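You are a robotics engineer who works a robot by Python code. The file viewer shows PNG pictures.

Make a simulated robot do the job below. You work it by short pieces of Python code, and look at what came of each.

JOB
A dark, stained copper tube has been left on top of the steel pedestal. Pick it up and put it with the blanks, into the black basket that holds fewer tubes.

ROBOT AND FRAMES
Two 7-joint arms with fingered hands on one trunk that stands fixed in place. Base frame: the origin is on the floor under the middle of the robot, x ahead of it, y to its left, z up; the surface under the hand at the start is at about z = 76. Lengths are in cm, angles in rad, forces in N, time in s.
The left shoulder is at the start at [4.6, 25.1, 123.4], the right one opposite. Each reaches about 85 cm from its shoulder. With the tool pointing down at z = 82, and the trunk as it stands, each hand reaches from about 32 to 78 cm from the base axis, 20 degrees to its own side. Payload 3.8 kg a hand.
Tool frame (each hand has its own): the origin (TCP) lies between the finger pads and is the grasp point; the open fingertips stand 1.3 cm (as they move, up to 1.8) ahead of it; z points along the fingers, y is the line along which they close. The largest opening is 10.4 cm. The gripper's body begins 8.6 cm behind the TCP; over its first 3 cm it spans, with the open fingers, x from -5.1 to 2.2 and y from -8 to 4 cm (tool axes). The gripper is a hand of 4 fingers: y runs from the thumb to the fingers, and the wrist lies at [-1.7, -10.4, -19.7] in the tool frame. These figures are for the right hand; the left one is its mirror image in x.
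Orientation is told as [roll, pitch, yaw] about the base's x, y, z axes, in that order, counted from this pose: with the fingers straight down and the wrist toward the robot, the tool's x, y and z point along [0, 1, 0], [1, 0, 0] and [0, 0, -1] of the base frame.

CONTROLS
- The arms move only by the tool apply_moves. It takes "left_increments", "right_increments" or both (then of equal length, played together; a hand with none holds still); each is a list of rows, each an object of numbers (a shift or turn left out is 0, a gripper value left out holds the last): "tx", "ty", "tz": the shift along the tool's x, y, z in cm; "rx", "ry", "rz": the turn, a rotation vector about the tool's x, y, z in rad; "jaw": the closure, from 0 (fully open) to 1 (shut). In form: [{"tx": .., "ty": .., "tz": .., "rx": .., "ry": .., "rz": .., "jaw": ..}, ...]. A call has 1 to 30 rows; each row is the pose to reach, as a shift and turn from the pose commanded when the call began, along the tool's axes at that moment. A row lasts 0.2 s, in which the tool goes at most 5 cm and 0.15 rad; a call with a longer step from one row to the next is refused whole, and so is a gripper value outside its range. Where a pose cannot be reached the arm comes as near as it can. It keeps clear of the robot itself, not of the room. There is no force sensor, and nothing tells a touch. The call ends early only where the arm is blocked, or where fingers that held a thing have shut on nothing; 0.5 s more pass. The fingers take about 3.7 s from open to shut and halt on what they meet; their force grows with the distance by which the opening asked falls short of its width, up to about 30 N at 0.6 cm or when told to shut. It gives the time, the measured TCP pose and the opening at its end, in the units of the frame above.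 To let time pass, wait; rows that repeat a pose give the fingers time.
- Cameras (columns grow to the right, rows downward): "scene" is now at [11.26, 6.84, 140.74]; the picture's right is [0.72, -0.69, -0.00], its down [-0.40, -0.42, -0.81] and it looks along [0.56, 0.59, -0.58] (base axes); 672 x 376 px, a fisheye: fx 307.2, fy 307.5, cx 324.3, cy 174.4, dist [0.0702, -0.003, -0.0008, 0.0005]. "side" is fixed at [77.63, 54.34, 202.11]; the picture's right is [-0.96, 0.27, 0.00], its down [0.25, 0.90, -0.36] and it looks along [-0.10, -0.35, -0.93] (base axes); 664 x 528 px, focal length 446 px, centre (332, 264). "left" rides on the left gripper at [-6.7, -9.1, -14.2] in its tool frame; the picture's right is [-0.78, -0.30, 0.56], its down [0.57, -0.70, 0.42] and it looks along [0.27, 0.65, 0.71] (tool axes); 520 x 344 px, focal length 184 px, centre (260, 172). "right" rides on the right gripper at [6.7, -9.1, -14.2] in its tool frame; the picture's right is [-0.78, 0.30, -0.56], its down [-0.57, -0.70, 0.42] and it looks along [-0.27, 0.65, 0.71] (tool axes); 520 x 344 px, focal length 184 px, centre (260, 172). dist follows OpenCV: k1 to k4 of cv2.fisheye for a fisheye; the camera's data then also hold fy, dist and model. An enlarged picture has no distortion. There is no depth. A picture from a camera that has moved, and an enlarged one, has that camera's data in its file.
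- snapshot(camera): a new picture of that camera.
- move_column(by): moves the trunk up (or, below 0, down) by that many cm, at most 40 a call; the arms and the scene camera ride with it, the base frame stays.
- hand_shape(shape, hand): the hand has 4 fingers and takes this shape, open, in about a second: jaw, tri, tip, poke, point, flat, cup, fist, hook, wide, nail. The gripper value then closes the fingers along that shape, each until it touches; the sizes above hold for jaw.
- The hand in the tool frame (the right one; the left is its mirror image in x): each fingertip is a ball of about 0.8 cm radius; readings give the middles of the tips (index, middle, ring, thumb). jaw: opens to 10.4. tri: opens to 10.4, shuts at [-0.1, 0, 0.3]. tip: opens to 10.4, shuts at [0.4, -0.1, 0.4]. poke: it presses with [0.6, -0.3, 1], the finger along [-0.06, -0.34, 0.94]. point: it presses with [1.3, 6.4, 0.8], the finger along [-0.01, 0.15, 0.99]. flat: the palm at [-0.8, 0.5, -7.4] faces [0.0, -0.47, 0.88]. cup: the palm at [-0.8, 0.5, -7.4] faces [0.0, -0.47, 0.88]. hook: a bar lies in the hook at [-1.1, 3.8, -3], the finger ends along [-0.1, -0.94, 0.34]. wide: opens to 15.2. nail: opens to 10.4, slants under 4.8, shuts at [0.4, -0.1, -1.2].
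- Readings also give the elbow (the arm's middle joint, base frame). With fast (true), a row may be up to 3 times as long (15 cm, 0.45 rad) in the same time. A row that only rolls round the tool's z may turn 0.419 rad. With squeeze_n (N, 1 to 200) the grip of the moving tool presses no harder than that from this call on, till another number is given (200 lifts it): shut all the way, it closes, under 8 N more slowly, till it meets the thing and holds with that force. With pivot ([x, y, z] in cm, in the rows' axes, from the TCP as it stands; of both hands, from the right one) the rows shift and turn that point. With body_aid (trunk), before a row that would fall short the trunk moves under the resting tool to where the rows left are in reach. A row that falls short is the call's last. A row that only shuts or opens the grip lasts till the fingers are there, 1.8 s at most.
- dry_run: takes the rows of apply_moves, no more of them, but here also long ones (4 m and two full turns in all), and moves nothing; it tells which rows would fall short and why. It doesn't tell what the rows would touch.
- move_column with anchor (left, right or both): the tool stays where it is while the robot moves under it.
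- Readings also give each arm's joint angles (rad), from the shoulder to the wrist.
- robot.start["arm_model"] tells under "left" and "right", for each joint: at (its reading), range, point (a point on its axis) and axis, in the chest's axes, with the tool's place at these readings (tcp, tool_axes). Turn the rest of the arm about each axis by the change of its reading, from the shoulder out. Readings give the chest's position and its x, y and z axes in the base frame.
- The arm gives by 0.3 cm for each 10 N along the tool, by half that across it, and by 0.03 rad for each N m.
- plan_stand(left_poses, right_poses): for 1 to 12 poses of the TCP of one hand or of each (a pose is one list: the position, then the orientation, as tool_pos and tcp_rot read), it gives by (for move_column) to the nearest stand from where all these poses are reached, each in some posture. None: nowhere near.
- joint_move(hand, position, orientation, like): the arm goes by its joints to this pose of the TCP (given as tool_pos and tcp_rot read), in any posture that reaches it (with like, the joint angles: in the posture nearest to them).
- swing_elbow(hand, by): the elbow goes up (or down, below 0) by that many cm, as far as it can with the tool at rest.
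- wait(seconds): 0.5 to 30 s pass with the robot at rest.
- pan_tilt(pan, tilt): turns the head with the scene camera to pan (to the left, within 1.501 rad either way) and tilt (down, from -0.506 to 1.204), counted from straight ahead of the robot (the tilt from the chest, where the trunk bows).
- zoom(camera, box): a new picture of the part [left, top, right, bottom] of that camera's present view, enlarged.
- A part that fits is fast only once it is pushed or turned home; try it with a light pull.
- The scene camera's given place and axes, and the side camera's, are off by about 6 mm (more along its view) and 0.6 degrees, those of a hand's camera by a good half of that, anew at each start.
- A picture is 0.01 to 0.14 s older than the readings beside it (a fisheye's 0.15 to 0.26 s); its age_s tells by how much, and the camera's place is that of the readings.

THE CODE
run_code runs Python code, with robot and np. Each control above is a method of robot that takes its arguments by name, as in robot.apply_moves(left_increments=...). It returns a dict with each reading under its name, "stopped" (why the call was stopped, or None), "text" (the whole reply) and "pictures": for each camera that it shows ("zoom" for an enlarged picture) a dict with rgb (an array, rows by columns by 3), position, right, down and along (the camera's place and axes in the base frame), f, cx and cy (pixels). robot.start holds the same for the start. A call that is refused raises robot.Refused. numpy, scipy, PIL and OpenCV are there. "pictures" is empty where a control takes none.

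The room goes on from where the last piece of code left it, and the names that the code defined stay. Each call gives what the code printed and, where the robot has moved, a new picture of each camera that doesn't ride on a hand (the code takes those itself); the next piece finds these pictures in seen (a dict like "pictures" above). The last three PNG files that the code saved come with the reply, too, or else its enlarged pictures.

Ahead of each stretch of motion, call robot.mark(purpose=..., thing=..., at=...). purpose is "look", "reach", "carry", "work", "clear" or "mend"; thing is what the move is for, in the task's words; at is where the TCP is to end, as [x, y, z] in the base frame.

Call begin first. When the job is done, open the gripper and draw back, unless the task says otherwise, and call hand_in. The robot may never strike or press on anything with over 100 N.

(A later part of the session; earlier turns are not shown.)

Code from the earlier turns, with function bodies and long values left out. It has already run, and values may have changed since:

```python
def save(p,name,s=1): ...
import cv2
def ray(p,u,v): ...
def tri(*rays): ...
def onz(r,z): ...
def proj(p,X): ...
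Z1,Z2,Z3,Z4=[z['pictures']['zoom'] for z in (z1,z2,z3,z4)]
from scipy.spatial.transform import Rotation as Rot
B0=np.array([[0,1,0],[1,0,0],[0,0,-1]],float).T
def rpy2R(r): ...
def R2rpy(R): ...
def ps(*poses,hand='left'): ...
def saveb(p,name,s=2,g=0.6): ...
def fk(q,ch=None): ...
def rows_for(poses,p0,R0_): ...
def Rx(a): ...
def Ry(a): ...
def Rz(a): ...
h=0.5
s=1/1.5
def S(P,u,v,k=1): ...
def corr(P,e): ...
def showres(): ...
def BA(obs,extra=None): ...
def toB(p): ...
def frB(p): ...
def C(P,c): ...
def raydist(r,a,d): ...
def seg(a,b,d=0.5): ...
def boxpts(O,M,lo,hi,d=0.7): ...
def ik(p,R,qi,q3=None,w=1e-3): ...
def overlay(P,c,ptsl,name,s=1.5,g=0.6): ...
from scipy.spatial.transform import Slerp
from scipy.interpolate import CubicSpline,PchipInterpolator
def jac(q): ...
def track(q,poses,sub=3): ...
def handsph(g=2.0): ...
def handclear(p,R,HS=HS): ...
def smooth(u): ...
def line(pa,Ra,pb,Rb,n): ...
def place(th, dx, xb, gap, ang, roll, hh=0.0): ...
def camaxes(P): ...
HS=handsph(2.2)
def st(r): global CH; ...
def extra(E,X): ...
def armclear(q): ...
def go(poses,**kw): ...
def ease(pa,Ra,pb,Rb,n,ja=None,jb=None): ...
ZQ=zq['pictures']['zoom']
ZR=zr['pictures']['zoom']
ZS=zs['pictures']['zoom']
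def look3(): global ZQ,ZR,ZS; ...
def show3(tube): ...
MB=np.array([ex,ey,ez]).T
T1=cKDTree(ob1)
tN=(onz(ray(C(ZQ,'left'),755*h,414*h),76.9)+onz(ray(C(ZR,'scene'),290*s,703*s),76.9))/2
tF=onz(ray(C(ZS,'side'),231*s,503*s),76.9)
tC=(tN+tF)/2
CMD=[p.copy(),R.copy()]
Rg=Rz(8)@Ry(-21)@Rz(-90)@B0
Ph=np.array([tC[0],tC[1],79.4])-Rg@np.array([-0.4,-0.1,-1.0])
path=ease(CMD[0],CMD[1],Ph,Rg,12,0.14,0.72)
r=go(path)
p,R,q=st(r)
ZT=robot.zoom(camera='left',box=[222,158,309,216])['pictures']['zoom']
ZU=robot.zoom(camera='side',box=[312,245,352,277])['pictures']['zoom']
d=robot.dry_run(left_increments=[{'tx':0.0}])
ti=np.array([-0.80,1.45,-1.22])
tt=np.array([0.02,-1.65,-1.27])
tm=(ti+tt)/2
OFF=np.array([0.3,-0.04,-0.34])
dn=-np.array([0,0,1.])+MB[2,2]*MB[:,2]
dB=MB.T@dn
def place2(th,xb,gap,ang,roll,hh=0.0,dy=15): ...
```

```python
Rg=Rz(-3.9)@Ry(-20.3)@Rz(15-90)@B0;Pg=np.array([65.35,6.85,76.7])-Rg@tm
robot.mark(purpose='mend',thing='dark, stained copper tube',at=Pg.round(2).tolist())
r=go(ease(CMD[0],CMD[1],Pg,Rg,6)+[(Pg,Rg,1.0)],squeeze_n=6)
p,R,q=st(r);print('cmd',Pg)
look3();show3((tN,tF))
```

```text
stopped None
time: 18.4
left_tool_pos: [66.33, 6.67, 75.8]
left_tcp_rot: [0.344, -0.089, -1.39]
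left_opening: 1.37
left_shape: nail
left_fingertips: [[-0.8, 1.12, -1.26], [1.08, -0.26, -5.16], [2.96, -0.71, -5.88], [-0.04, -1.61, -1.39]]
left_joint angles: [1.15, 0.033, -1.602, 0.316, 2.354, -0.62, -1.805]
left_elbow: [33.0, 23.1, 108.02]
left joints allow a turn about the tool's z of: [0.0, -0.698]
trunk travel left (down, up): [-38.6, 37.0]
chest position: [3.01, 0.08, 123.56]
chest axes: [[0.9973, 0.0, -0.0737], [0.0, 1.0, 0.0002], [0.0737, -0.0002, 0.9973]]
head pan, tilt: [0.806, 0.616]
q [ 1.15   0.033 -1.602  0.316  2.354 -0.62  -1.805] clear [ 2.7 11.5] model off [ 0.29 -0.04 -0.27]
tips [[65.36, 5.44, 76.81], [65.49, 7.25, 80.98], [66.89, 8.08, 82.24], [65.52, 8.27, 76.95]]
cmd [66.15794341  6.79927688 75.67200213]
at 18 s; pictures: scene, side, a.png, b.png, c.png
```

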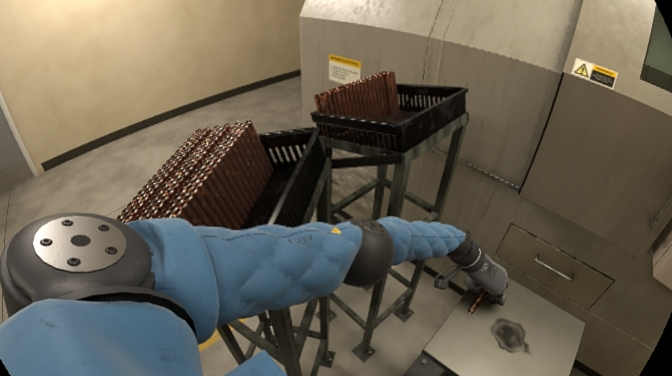

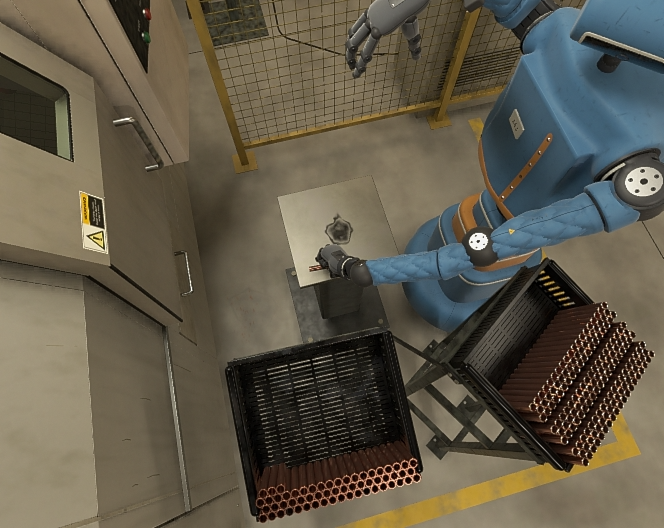

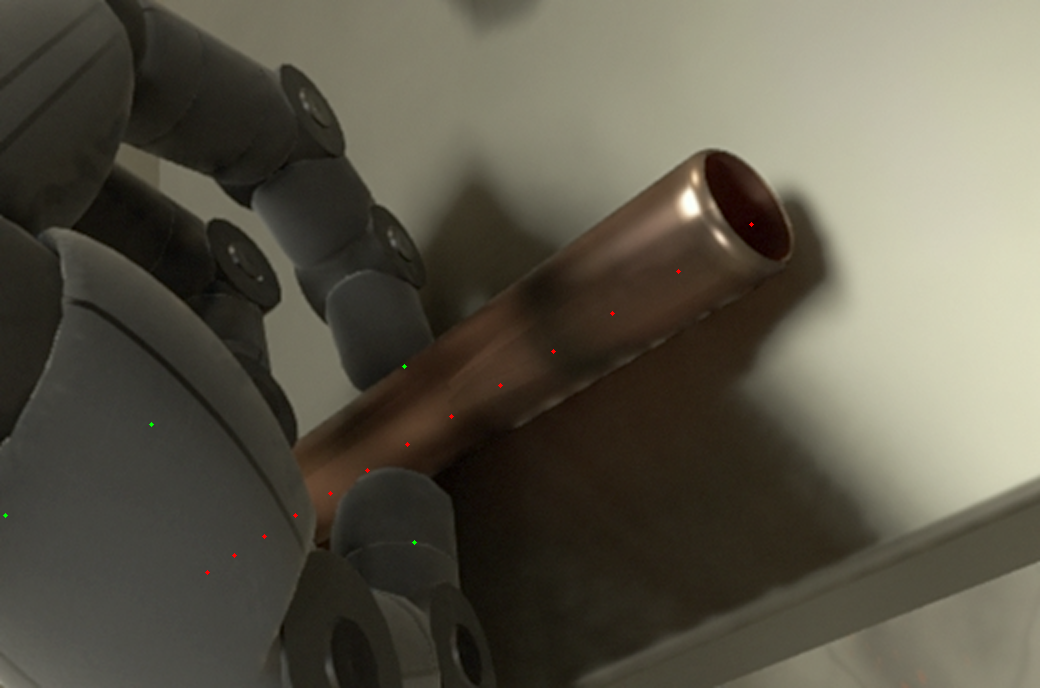

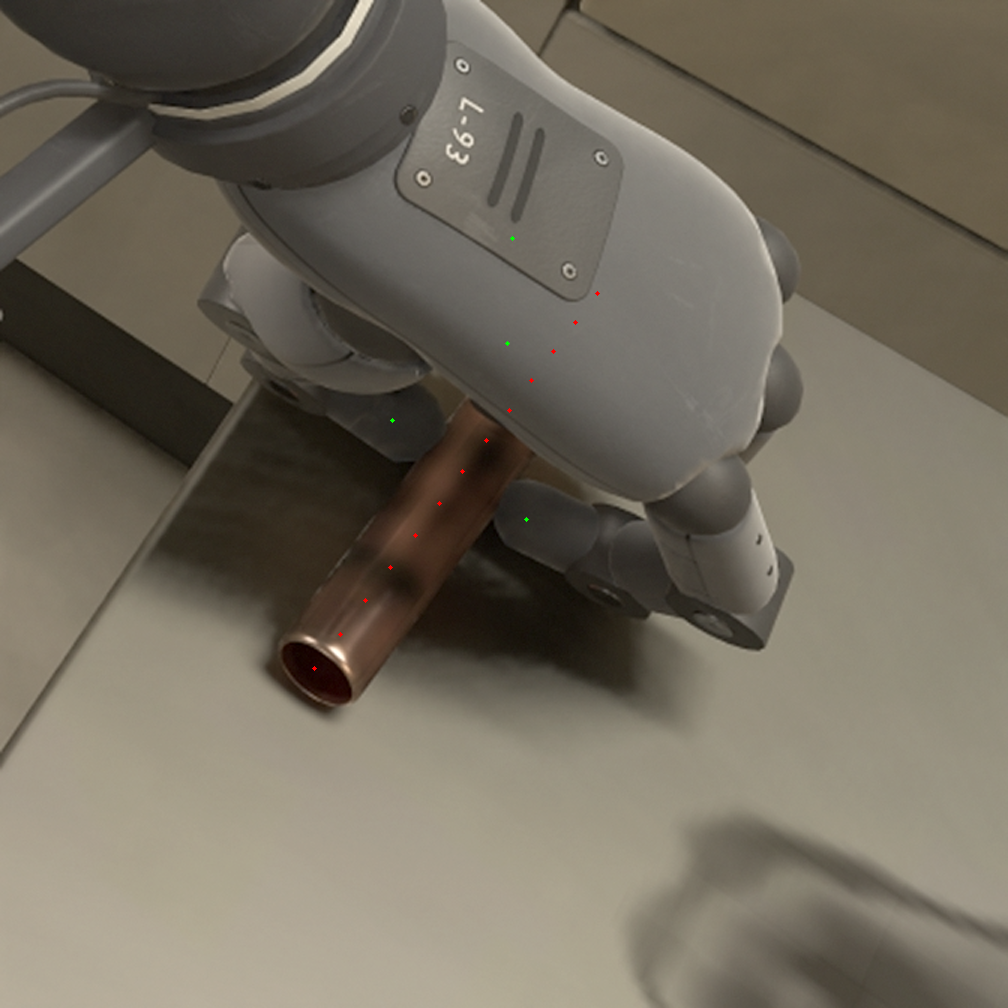

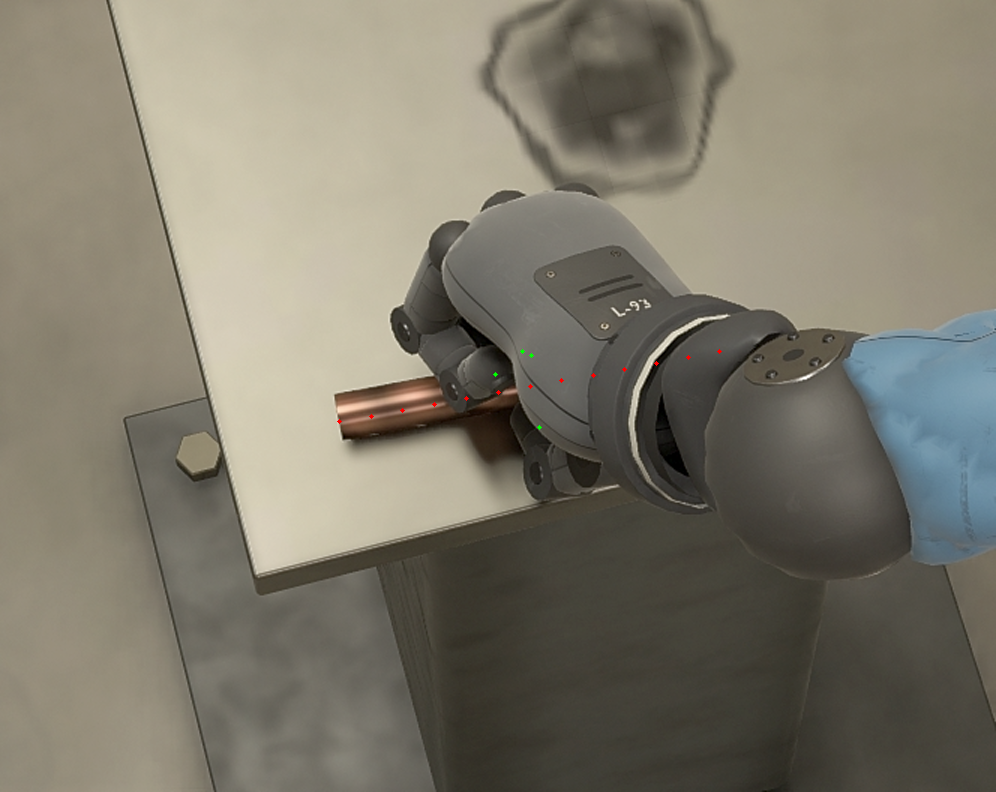

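```python
tubeT=[R.T@(t+[0,-0.1,0]-p) for t in (tN,tF)];print(tubeT)
path=[(Pg+[max(0,dz-0.5)*0.3,0,dz],Rg) for dz in (0.3,0.8,1.5,2.3,3.1,3.9)]
for q_ in track(q,path): print(q_.round(2),armclear(q_))
robot.mark(purpose='carry',thing='dark, stained copper tube',at=[71.5,51.4,100.6])
r=go(path)
p,R,q=st(r)
look3();show3([p+R@t for t in tubeT])
```

```text
[array([-6.31452017, -1.64966627, -3.59160724]), array([5.41626859, 1.52101617, 0.91142131])]
[ 1.16  0.08 -1.63  0.41  2.34 -0.59 -1.75] [ 2.  11.3]
[ 1.17  0.1  -1.64  0.45  2.33 -0.58 -1.72] [ 1.9 11.2]
[ 1.19  0.11 -1.66  0.48  2.32 -0.57 -1.69] [ 1.9 11.1]
[ 1.21  0.13 -1.67  0.51  2.31 -0.57 -1.66] [ 2.  10.9]
[ 1.22  0.14 -1.69  0.54  2.31 -0.56 -1.63] [ 2.1 10.8]
[ 1.24  0.15 -1.7   0.56  2.3  -0.56 -1.6 ] [ 2.2 10.7]
stopped None
time: 20.0
left_tool_pos: [67.17, 6.98, 79.51]
left_tcp_rot: [0.342, -0.085, -1.394]
left_opening: 1.06
left_shape: nail
left_fingertips: [[-0.79, 1.19, -1.13], [1.15, -0.29, -5.28], [2.95, -0.66, -5.99], [0.05, -1.8, -1.27]]
left_joint angles: [1.239, 0.159, -1.688, 0.583, 2.265, -0.557, -1.578]
left_elbow: [34.34, 26.99, 110.37]
left joints allow a turn about the tool's z of: [0.0, -0.698]
trunk travel left (down, up): [-38.6, 37.0]
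chest position: [3.07, 0.11, 123.56]
chest axes: [[0.9972, 0.0, -0.0742], [0.0, 1.0, -0.0001], [0.0742, 0.0001, 0.9972]]
head pan, tilt: [0.806, 0.616]
q [ 1.239  0.159 -1.688  0.583  2.265 -0.557 -1.578] clear [ 2.1 10.7] model off [ 0.37  0.08 -0.32]
tips [[66.26, 5.68, 80.41], [66.36, 7.59, 84.83], [67.71, 8.32, 86.06], [66.46, 8.78, 80.57]]
at 20 s; pictures: scene, side, a.png, b.png, c.png
```

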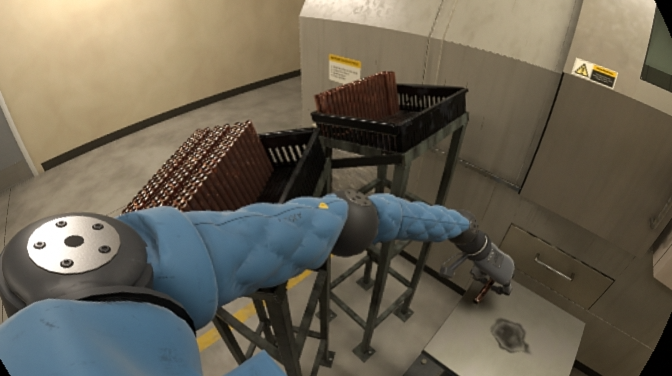

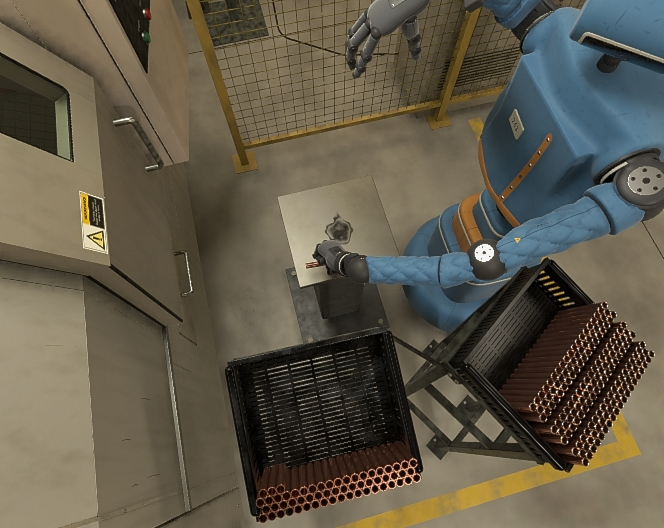

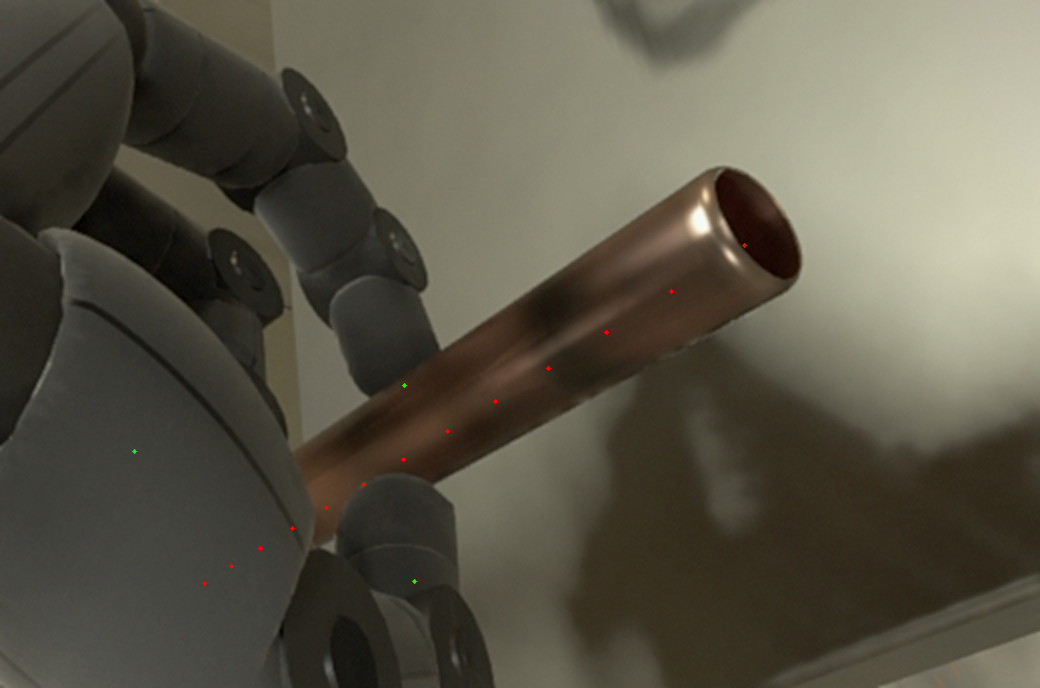

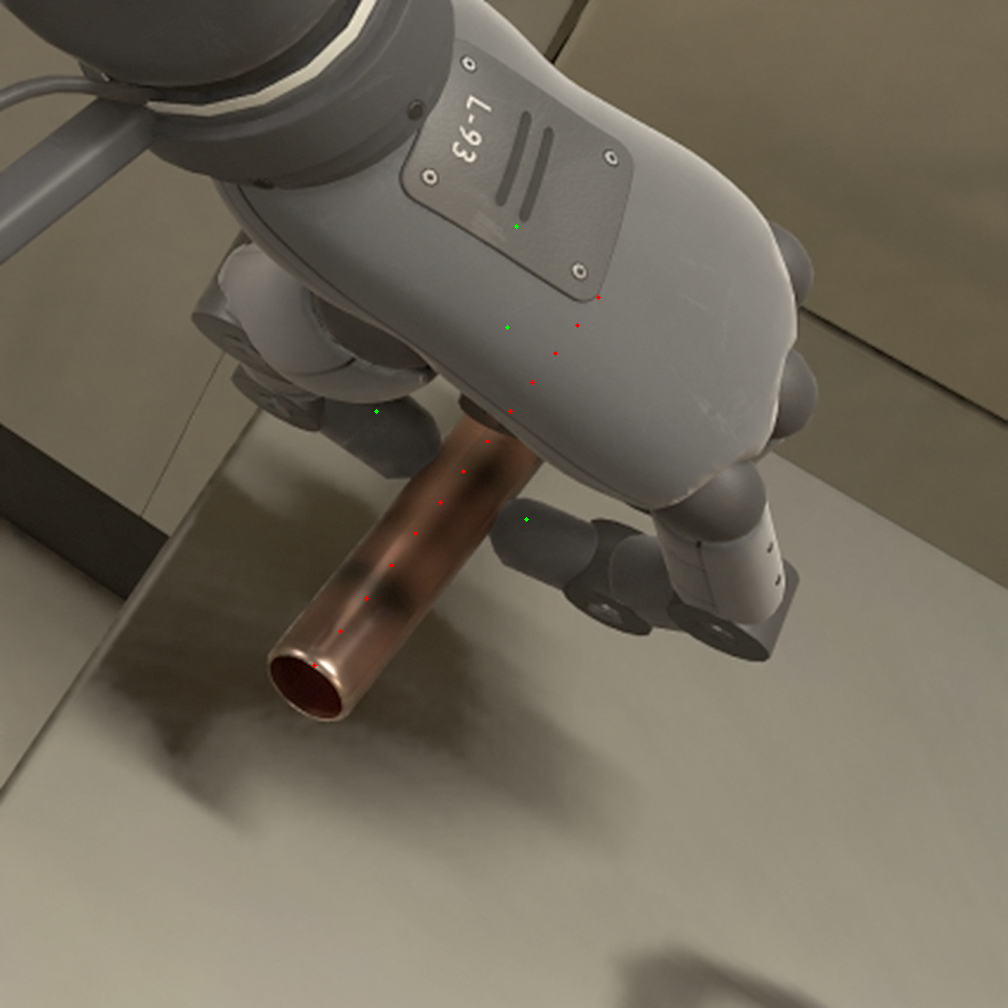

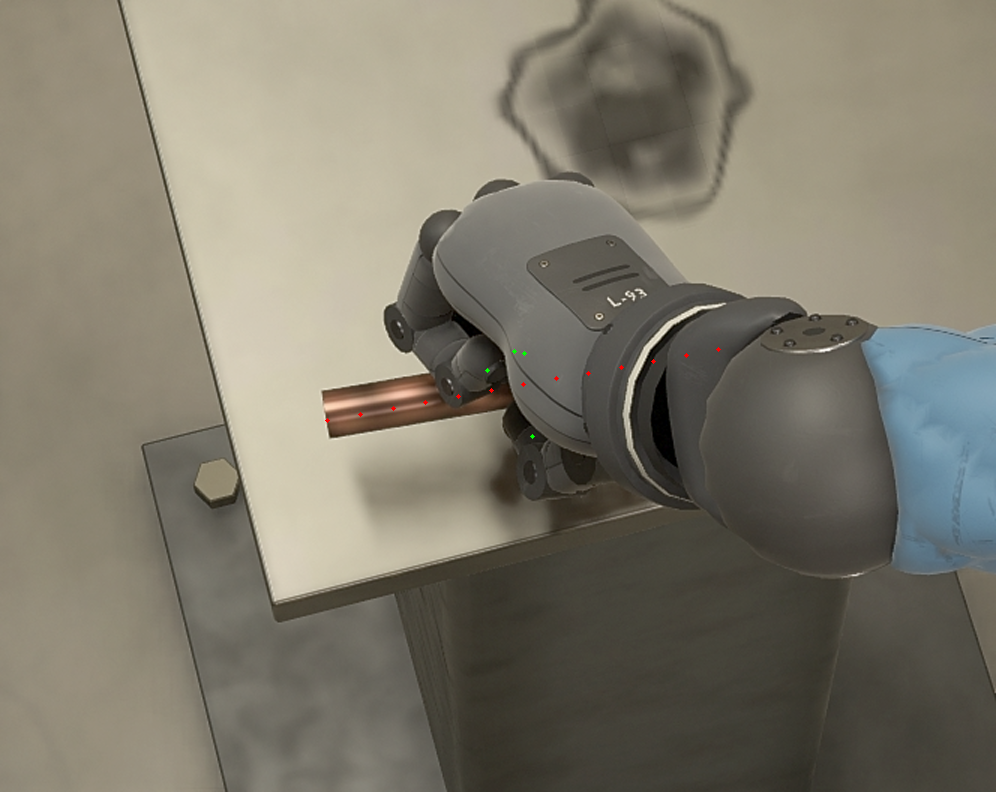

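```python
Zold=ZQ
look3()
print('picture change',np.abs(cv2.GaussianBlur(ZQ['rgb'],(0,0),2).astype(float)-cv2.GaussianBlur(Zold['rgb'],(0,0),2)).max())
def nailsph(g=1.5):
    S_=[]
    for p_ in np.vstack([seg([-0.8,g,-1.2],[-1,g+1.6,-2.3]),seg([-1,g+1.6,-2.3],[-1.1,g*.5+4,-4]),seg([-1.1,g*.5+4,-4],[-1,2.8,-8])]): S_.append([*p_,0.9 if p_[2]>-2 else 1.2])
    for p_ in np.vstack([seg([0,-g,-1.3],[0,-g-1.8,-2.3]),seg([0,-g-1.8,-2.3],[0,-g*.5-4,-4.3]),seg([0,-g*.5-4,-4.3],[0,-3.5,-9])]): S_.append([*p_,0.9 if p_[2]>-2 else (1.25 if p_[2]>-5 else 1.8)])
    for x in (1.1,3.3):
        for p_ in np.vstack([seg([x,2.5,-8],[x,3.5,-4]),seg([x,3.5,-4],[x,0.8,-3]),seg([x,0.8,-3],[x,-0.5,-5])]): S_.append([*p_,1.2])
    return np.vstack([S_,HS[(HS[:,2]<-9.01)|(HS[:,3]==2.3)]])
HN=nailsph(2.2)
SH=fk(q)[2][1]+OFF
for th in (20,15,12,8):
  for ang in (98,105):
    for xb,roll in ((8.5,0),(9.5,0),(9.5,4)):
        p_,R_=place2(th,xb,0.8,ang,roll);w=p_+R_@np.array([1.68,-10.44,-19.65])
        q_,e=ik(p_,R_,np.array([1.6,.7,-1.6,.7,1.5,-.9,0]),-1.6)
        print(th,ang,xb,roll,p_.round(1),np.linalg.norm(w-SH).round(1),*handclear(p_,R_,HN),armclear(q_))
```

```text
picture change 10.0
20 98 8.5 0 [ 70.5  51.3 100.5] 59.7 [9.1 1. ] [ -7.  -10.  -15.1] [4.6 5.6]
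20 98 9.5 0 [ 71.5  51.2 100.5] 60.6 [9.5 1.2] [ -7.  -10.  -15.1] [4.8 5.6]
20 98 9.5 4 [ 71.6  51.2 100.5] 59.5 [8.7 0.7] [ -7.  -10.  -15.1] [4.  4.8]
20 105 8.5 0 [ 70.4  51.3 100.5] 60.3 [9.7 0.9] [ -7.  -10.  -15.1] [5.1 5.6]
20 105 9.5 0 [ 71.4  51.3 100.5] 61.2 [10.1  0.9] [ -7.  -10.  -15.1] [5.4 5.6]
20 105 9.5 4 [ 71.5  51.3 100.5] 60.0 [9.3 0.4] [ -7.  -10.  -15.1] [4.6 4.8]
15 98 8.5 0 [ 70.5  51.2 100.5] 60.1 [9.4 1.2] [  1.7  -4.5 -13. ] [4.7 6.1]
15 98 9.5 0 [ 71.5  51.1 100.5] 61.0 [10.2  1.9] [  1.7  -4.5 -13. ] [4.8 6.1]
15 98 9.5 4 [ 71.6  51.1 100.5] 59.9 [8.8 1.1] [  1.7  -4.5 -13. ] [4.1 5.3]
15 105 8.5 0 [ 70.4  51.2 100.4] 60.5 [10.3  1.4] [  1.7  -4.5 -13. ] [5.  6.1]
15 105 9.5 0 [ 71.4  51.2 100.5] 61.4 [11.1  2. ] [ 3.3  3.5 -4. ] [5.2 6.1]
15 105 9.5 4 [ 71.5  51.2 100.5] 60.2 [9.8 1.3] [  1.7  -4.5 -13. ] [4.5 5.3]
12 98 8.5 0 [ 70.5  51.1 100.4] 60.4 [9.4 1.2] [  1.7  -4.5 -13. ] [4.7 6.4]
12 98 9.5 0 [ 71.5  51.1 100.5] 61.3 [10.2  1.9] [  1.7  -4.5 -13. ] [4.8 6.4]
12 98 9.5 4 [ 71.6  51.1 100.5] 60.2 [8.8 1.1] [  1.7  -4.5 -13. ] [4.1 5.6]
12 105 8.5 0 [ 70.4  51.1 100.4] 60.7 [10.1  1.4] [  1.7  -4.5 -13. ] [5.  6.4]
12 105 9.5 0 [ 71.4  51.1 100.5] 61.6 [11.   1.8] [ 3.3  3.5 -4. ] [5.1 6.4]
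12 105 9.5 4 [ 71.5  51.1 100.5] 60.4 [9.6 1.3] [  1.7  -4.5 -13. ] [4.4 5.6]
8 98 8.5 0 [ 70.5  51.  100.4] 60.9 [9.5 1.2] [  1.7  -4.5 -13. ] [4.6 6.6]
8 98 9.5 0 [ 71.5  51.  100.5] 61.7 [10.3  1.8] [ 3.3  3.5 -4. ] [4.7 6.6]
8 98 9.5 4 [ 71.6  51.  100.5] 60.6 [8.8 1. ] [  1.7  -4.5 -13. ] [4.  5.9]
8 105 8.5 0 [ 70.4  51.1 100.4] 60.9 [9.9 1.3] [  1.7  -4.5 -13. ] [4.9 6.6]
8 105 9.5 0 [ 71.4  51.  100.4] 61.8 [10.8  1.5] [ 3.3  3.5 -4. ] [5.  6.6]
8 105 9.5 4 [ 71.5  51.  100.4] 60.6 [9.3 1.2] [  1.7  -4.5 -13. ] [4.4 5.9]
at 20 s; pictures: 216_zoom.png, 218_zoom.png, 219_zoom.png
```

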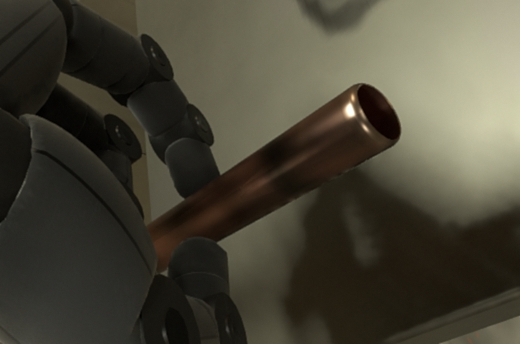

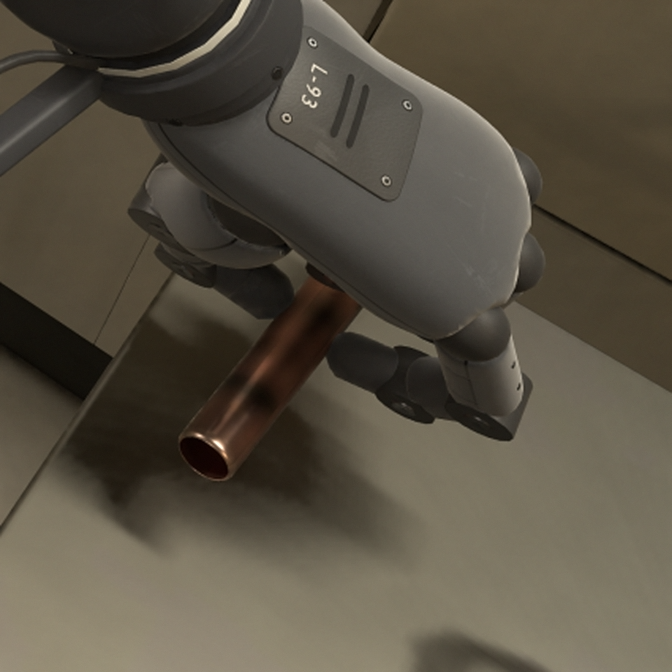

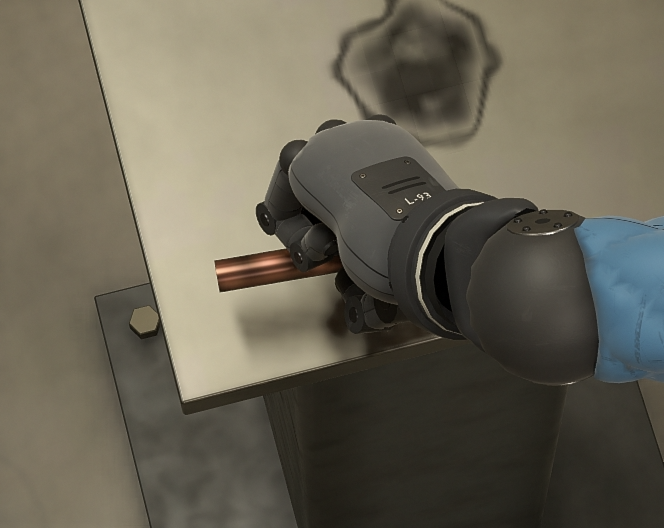

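```python
Pp,Rp=place2(15,9.5,0.8,98,0)
Pa,Ra=place2(15,9.3,1.4,98,0,hh=3.5)
sl=Slerp([0,1],Rot.from_matrix([CMD[1],Ra]))
via=np.array([CMD[0],[70.0,7.4,90],[72.5,10,103],[73.5,18,114.5],[73,29,119.5],[71.8,41,118],[71,48.8,111.5],Pa])
fr=np.array([0,0.08,0.27,0.5,0.72,0.9,0.99,1])
sL=np.r_[0,np.cumsum(np.linalg.norm(np.diff(via,axis=0),axis=1))];print(sL[-1]);sL/=sL[-1]
cs=CubicSpline(sL,via,bc_type='natural');fs=PchipInterpolator(sL,fr)
N=30
v=np.minimum(1,np.minimum((np.arange(N)+0.7)/6,(N-np.arange(N)-0.4)/9));us=np.cumsum(v)/v.sum()
path=[(cs(u_),sl(float(np.clip(fs(u_),0,1))).as_matrix()) for u_ in us]
for (p_,R_),q_ in zip(path,track(q,path)):
    tb=seg(*[p_+R_@t for t in tubeT])
    print(p_.round(1),q_.round(2),armclear(q_),handclear(p_,R_,HN)[0],'tube',(T1.query(tb)[0].min()-0.8).round(1))
print(robot.dry_run(left_increments=rows_for(path,*CMD))['text'])
```

```text
80.69878905893944
[67.3  6.8 80. ] [ 1.25  0.16 -1.69  0.58  2.27 -0.56 -1.57] [ 2.2 10.6] [14.1 11.7] tube 25.5
[67.6  6.9 80.9] [ 1.27  0.18 -1.7   0.62  2.26 -0.55 -1.53] [ 2.3 10.4] [13.7 11.7] tube 25.5
[68.   6.9 82.5] [ 1.31  0.19 -1.73  0.66  2.25 -0.54 -1.46] [ 2.6 10.2] [13.3 11.7] tube 25.5
[68.6  7.  84.6] [ 1.36  0.22 -1.77  0.71  2.23 -0.53 -1.37] [ 3.2 10.1] [12.9 11.7] tube 25.6
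[69.3  7.2 87.2] [ 1.42  0.24 -1.81  0.77  2.22 -0.52 -1.26] [ 4.2 10.4] [12.8 11.8] tube 25.7
[70.1  7.4 90.5] [ 1.5   0.26 -1.87  0.82  2.2  -0.51 -1.12] [ 5.6 10.8] [13.2 12.5] tube 25.6
[70.9  7.8 93.9] [ 1.59  0.27 -1.94  0.87  2.19 -0.49 -0.96] [ 7.5 11.3] [14.2 13.3] tube 25.2
[71.6  8.4 97.4] [ 1.69  0.28 -2.01  0.92  2.17 -0.48 -0.78] [ 9.3 12. ] [15.7 14.1] tube 23.1
[ 72.2   9.2 100.8] [ 1.79  0.28 -2.09  0.95  2.16 -0.48 -0.61] [10.8 13.1] [17.6 14.8] tube 21.2
[ 72.6  10.4 104.1] [ 1.87  0.28 -2.15  0.98  2.15 -0.49 -0.46] [12.  14.5] [19.3 15.7] tube 19.3
[ 73.   12.  107.3] [ 1.95  0.29 -2.2   0.99  2.16 -0.51 -0.33] [12.8 16. ] [20.1 16.6] tube 17.6
[ 73.3  14.  110.3] [ 2.03  0.3  -2.25  0.99  2.16 -0.55 -0.22] [13.6 17.5] [19.8 16.7] tube 15.9
[ 73.5  16.3 113. ] [ 2.09  0.31 -2.29  0.99  2.16 -0.59 -0.12] [14.1 18.8] [19.5 15.8] tube 13.8
[ 73.5  19.  115.3] [ 2.14  0.33 -2.33  0.98  2.17 -0.64 -0.04] [14.5 20. ] [19.  13.8] tube 11.3
[ 73.4  22.1 117.2] [ 2.18  0.34 -2.37  0.96  2.17 -0.69  0.04] [14.8 21. ] [18.6 11.8] tube 8.6
[ 73.3  25.4 118.6] [ 2.22  0.36 -2.42  0.94  2.17 -0.73  0.12] [15.  21.7] [18.1 10.1] tube 6.3
[ 73.   28.8 119.5] [ 2.24  0.39 -2.45  0.92  2.18 -0.77  0.18] [15.1 22. ] [17.7  9. ] tube 5.3
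[ 72.7  32.4 119.8] [ 2.25  0.42 -2.49  0.89  2.18 -0.81  0.22] [15.1 22. ] [17.3  7.5] tube 5.8
[ 72.4  35.9 119.5] [ 2.25  0.44 -2.52  0.86  2.18 -0.83  0.26] [15.1 21.8] [16.8  6.7] tube 6.5
[ 72.   39.4 118.6] [ 2.23  0.47 -2.55  0.83  2.18 -0.85  0.29] [14.9 21.2] [16.5  6.5] tube 6.7
[ 71.6  42.7 117.2] [ 2.21  0.51 -2.57  0.8   2.18 -0.85  0.3 ] [14.7 20.3] [16.1  6.8] tube 6.3
[ 71.3  45.5 115.2] [ 2.17  0.54 -2.58  0.76  2.17 -0.84  0.32] [14.4 19.1] [15.7  7. ] tube 5.4
[ 71.1  47.7 113.1] [ 2.13  0.56 -2.58  0.74  2.16 -0.82  0.33] [14.  17.5] [15.3  5.7] tube 4.9
[ 71.   49.1 111. ] [ 2.08  0.58 -2.57  0.72  2.17 -0.8   0.32] [13.7 15.8] [14.9  4.5] tube 4.7
[ 71.  50. 109.] [ 2.04  0.59 -2.57  0.7   2.17 -0.77  0.31] [13.3 14.1] [14.5  3.6] tube 3.4
[ 71.   50.6 107.3] [ 2.    0.59 -2.56  0.68  2.18 -0.74  0.3 ] [12.2 12.6] [14.1  2.9] tube 2.4
[ 71.1  50.9 105.9] [ 1.97  0.59 -2.56  0.66  2.18 -0.73  0.29] [11.  11.3] [13.3  2.6] tube 1.7
[ 71.1  51.2 104.9] [ 1.94  0.59 -2.55  0.65  2.19 -0.71  0.29] [10.1 10.4] [12.7  2.4] tube 1.3
[ 71.2  51.3 104.3] [ 1.93  0.59 -2.54  0.63  2.19 -0.71  0.28] [9.6 9.8] [12.4  2.4] tube 0.9
[ 71.2  51.4 104. ] [ 1.92  0.59 -2.54  0.63  2.2  -0.7   0.28] [9.4 9.6] [12.2  2.4] tube 0.9
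every row is in reach
left fingertips at the last pose, as now bent (base frame): [[72.5, 51.0, 105.2], [70.5, 52.2, 109.3], [69.5, 53.9, 110.0], [69.6, 50.8, 105.3]]
at 20 s; pictures: scene, side
```

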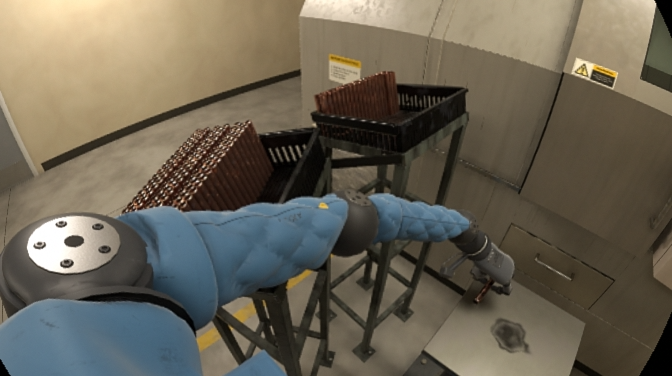

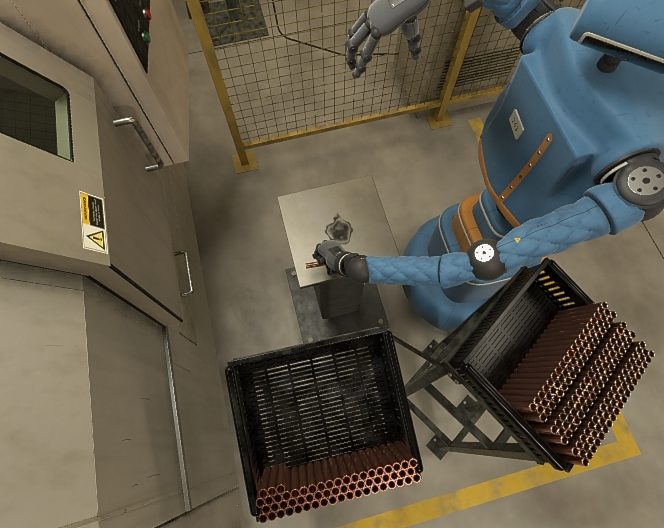

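```python
robot.mark(purpose='carry',thing='dark, stained copper tube',at=Pp.round(2).tolist())
r=go(path)
p,R,q=st(r)
look3();show3([p+R@t for t in tubeT])
print([toB(p+R@t).round(2) for t in tubeT])
```

```text
stopped None
time: 27.0
left_tool_pos: [71.12, 51.46, 103.97]
left_tcp_rot: [0.017, -0.005, 0.359]
left_opening: 1.06
left_shape: nail
left_fingertips: [[-0.79, 1.19, -1.13], [1.15, -0.29, -5.28], [2.95, -0.66, -5.99], [0.05, -1.8, -1.27]]
left_joint angles: [1.838, 0.684, -2.129, 0.668, 1.765, -0.812, 0.377]
left_elbow: [31.18, 43.36, 127.01]
left joints allow a turn about the tool's z of: [0.349, -0.698]
trunk travel left (down, up): [-38.6, 37.0]
chest position: [3.21, 0.12, 123.34]
chest axes: [[0.9972, -0.0001, -0.0749], [0.0, 1.0, -0.0011], [0.0749, 0.0011, 0.9972]]
head pan, tilt: [0.806, 0.616]
q [ 1.838  0.684 -2.129  0.668  1.765 -0.812  0.377] clear [8.7 9.6] model off [ 0.23  0.19 -0.44]
tips [[72.51, 51.12, 105.09], [70.45, 52.34, 109.27], [69.47, 53.88, 110.01], [69.42, 50.85, 105.23]]
[array([10.17, 10.27, -3.21]), array([ 8.42, 23.05, -4.41])]
at 27 s; pictures: scene, side, a.png, b.png, c.png
```

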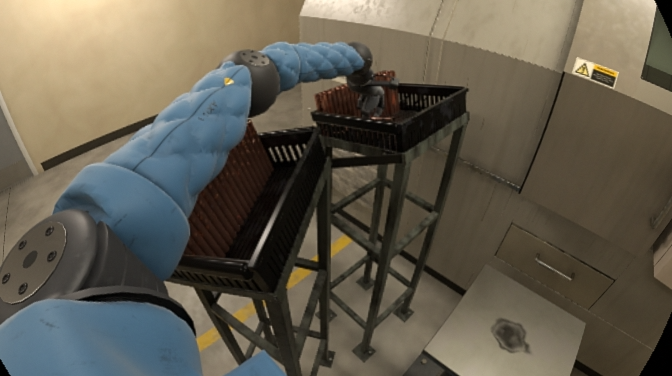

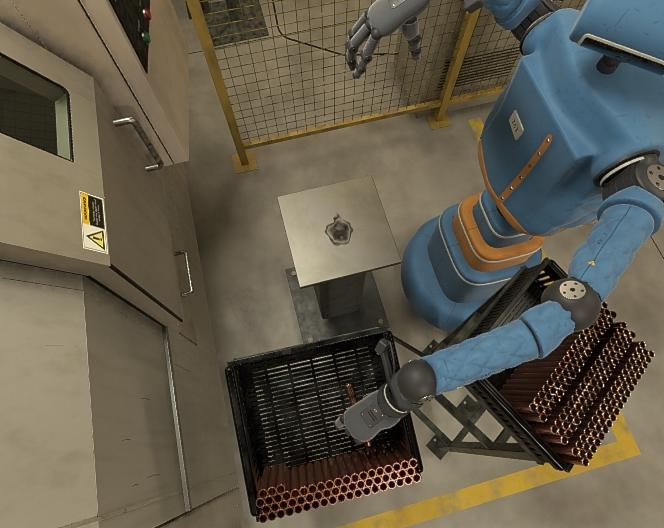

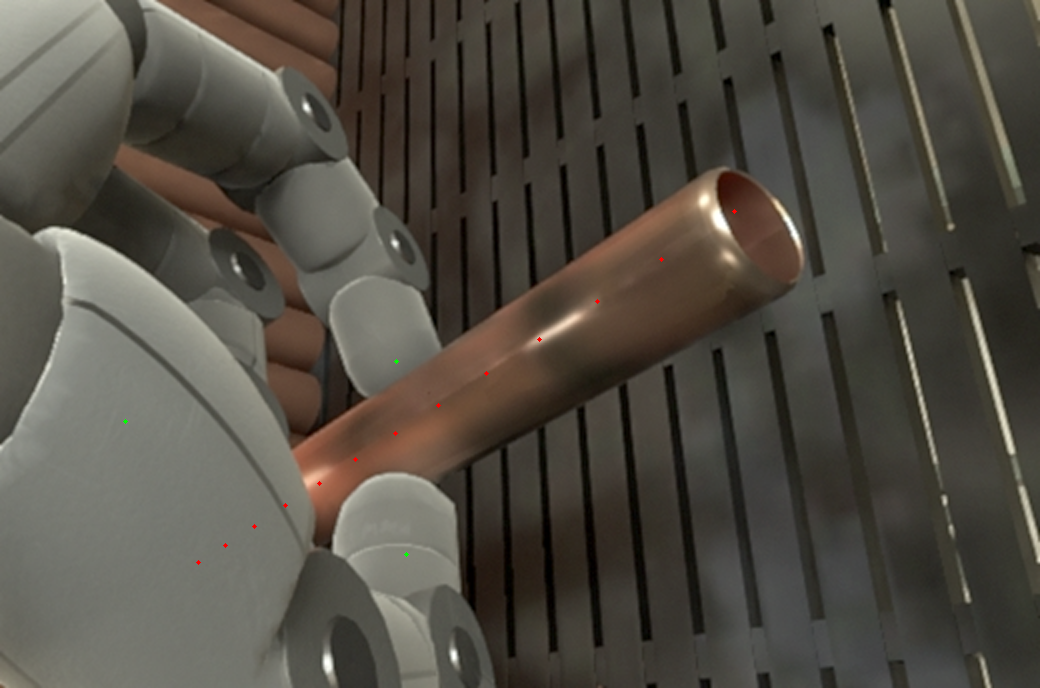

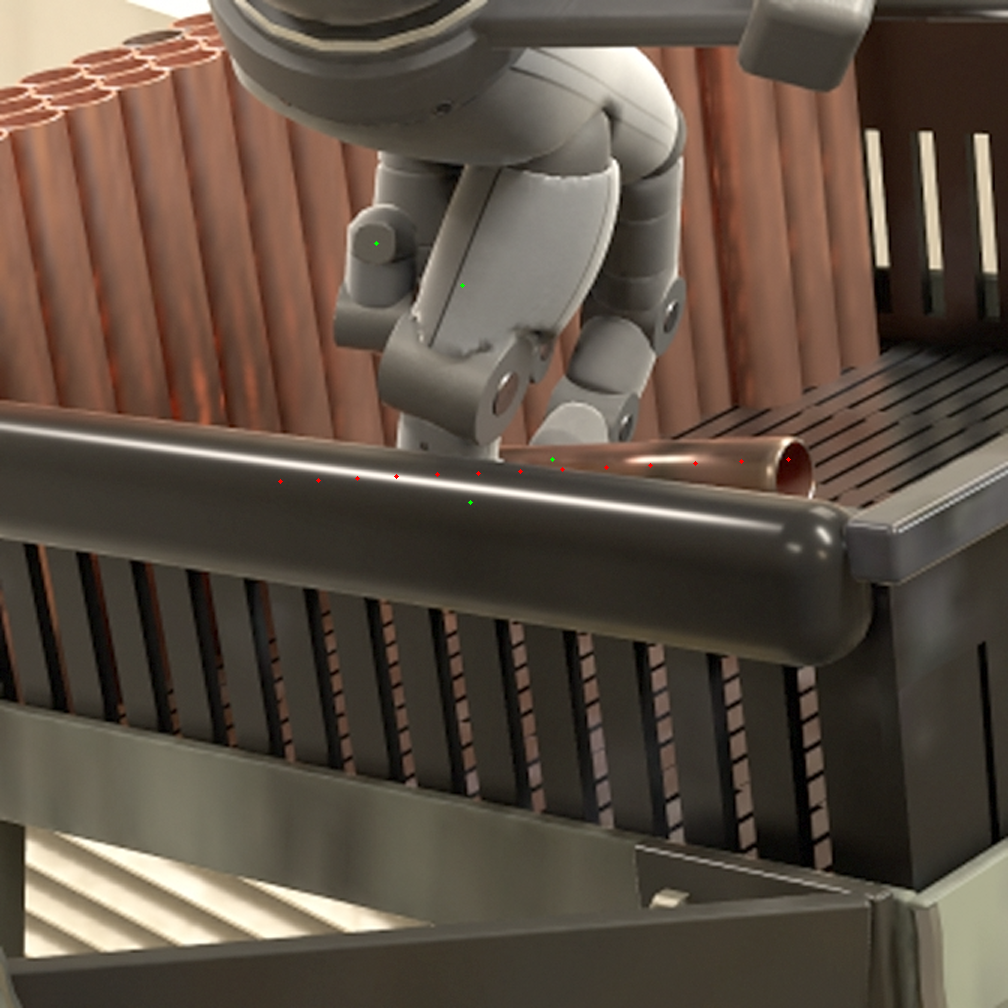

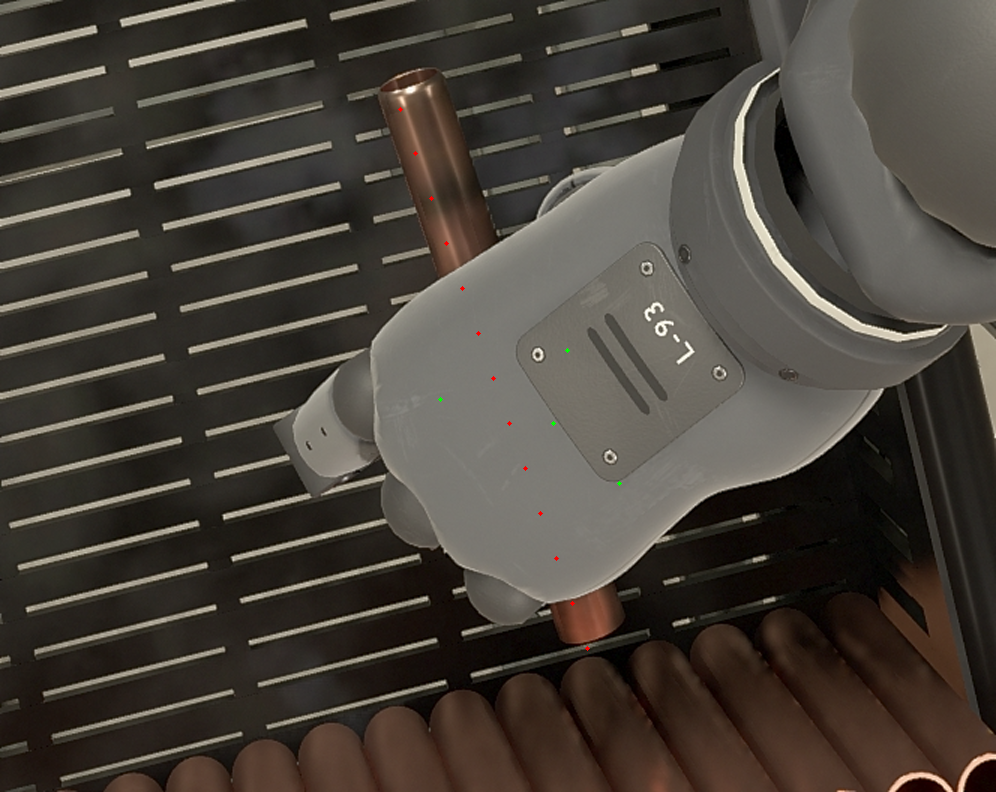

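```python
a_,e_=tri(ray(C(ZS,'side'),411*s,82*s),ray(C(ZR,'scene'),797*s,467*s),ray(C(ZQ,'left'),760*h,228*h));print(toB(a_),e_)
mid=p+R@np.mean(np.array(r['left_fingertips'])[[0,3]],axis=0);print('pinch',toB(mid))
o,d=ray(C(ZS,'side'),591*s,630*s)
def onB(o,d,zb): return o+d*(zb-toB(o)[2])/(MB[:,2]@d)
b_=onB(o,d,2*toB(mid)[2]-toB(a_)[2]);print(toB(b_),np.linalg.norm(b_-a_),np.degrees(np.arctan2(*(toB(b_)-toB(a_))[[1,0]])))
for uv in ((590,657),(400,707),(725,625)): print('blank foot',toB(onB(*ray(C(ZS,'side'),uv[0]*s,uv[1]*s),-8.35)))
for uv in ((322,400),(325,340),(337,85)): print('blank foot L',toB(onB(*ray(C(ZQ,'left'),uv[0]*h,uv[1]*h),-8.35)))
print('corner now',toB(tri(ray(C(ZR,'scene'),893*s,531*s),ray(C(Z3,'side'),486,30))[0]))
```

```text
[ 9.79284147  9.81263337 -3.14732013] [0.09, 0.06, 0.14]
pinch [ 9.03572717 16.67687235 -3.94101613]
[ 8.22183144 22.76947487 -4.73471212] 13.147913430956319 96.91333546377103
blank foot [ 8.00291509 24.36238759 -8.35      ]
blank foot [12.65944043 24.42295237 -8.35      ]
blank foot [ 4.68171796 24.39705606 -8.35      ]
blank foot L [13.04187263 24.70879209 -8.35      ]
blank foot L [14.60911328 24.7023473  -8.35      ]
blank foot L [22.43942447 24.70595263 -8.35      ]
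corner now [-0.08760187 -0.03263676  0.06820402]
at 27 s; pictures: none, as the robot has not moved
```

```python
Rp=Rot.from_rotvec(MB[:,2]*np.radians(1.2)).as_matrix()@CMD[1]
Pp=CMD[0]+MB@np.array([0.3,1.4,-3.5])
path=ease(CMD[0],CMD[1],Pp,Rp,8)
OFF=p-fk(q)[0]
q_=track(q,path)[-1];print(q_.round(2),armclear(q_),handclear(Pp,Rp,nailsph(2.6)))
d=robot.dry_run(left_increments=rows_for(path,*CMD));print(d['text'])
if 'every row is in reach' in d['text']:
    robot.mark(purpose='carry',thing='dark, stained copper tube',at=Pp.round(2).tolist())
    r=go(path)
    p,R,q=st(r);print('err in B',MB.T@(p-Pp))
    look3();show3([p+R@t for t in tubeT])
```

```text
[ 1.73  0.63 -2.1   0.54  1.81 -0.78  0.33] [5.6 6.1] (array([10.4,  1.4]), array([ 3.3,  3.5, -4. ]))
every row is in reach
left fingertips at the last pose, as now bent (base frame): [[72.9, 51.6, 101.4], [71.0, 52.7, 105.6], [70.0, 54.4, 106.3], [70.0, 51.3, 101.6]]
stopped None
time: 28.8
left_tool_pos: [71.71, 51.93, 100.34]
left_tcp_rot: [0.013, 0.0, 0.377]
left_opening: 1.06
left_shape: nail
left_fingertips: [[-0.79, 1.19, -1.13], [1.15, -0.29, -5.28], [2.95, -0.66, -5.99], [0.05, -1.8, -1.27]]
left_joint angles: [1.726, 0.639, -2.079, 0.543, 1.791, -0.777, 0.326]
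left_elbow: [32.05, 42.44, 124.07]
left joints allow a turn about the tool's z of: [0.175, -0.524]
trunk travel left (down, up): [-38.6, 37.0]
chest position: [3.24, 0.11, 123.34]
chest axes: [[0.9972, -0.0001, -0.0751], [0.0, 1.0, -0.0011], [0.0751, 0.001, 0.9972]]
head pan, tilt: [0.806, 0.616]
q [ 1.726  0.639 -2.079  0.543  1.791 -0.777  0.326] clear [5.4 6. ] model off [ 0.38  0.05 -0.25]
tips [[73.11, 51.62, 101.46], [71.04, 52.83, 105.63], [70.04, 54.36, 106.37], [70.02, 51.3, 101.61]]
err in B [0.08327917 0.02411068 0.03747168]
at 29 s; pictures: scene, side, a.png, b.png, c.png
```

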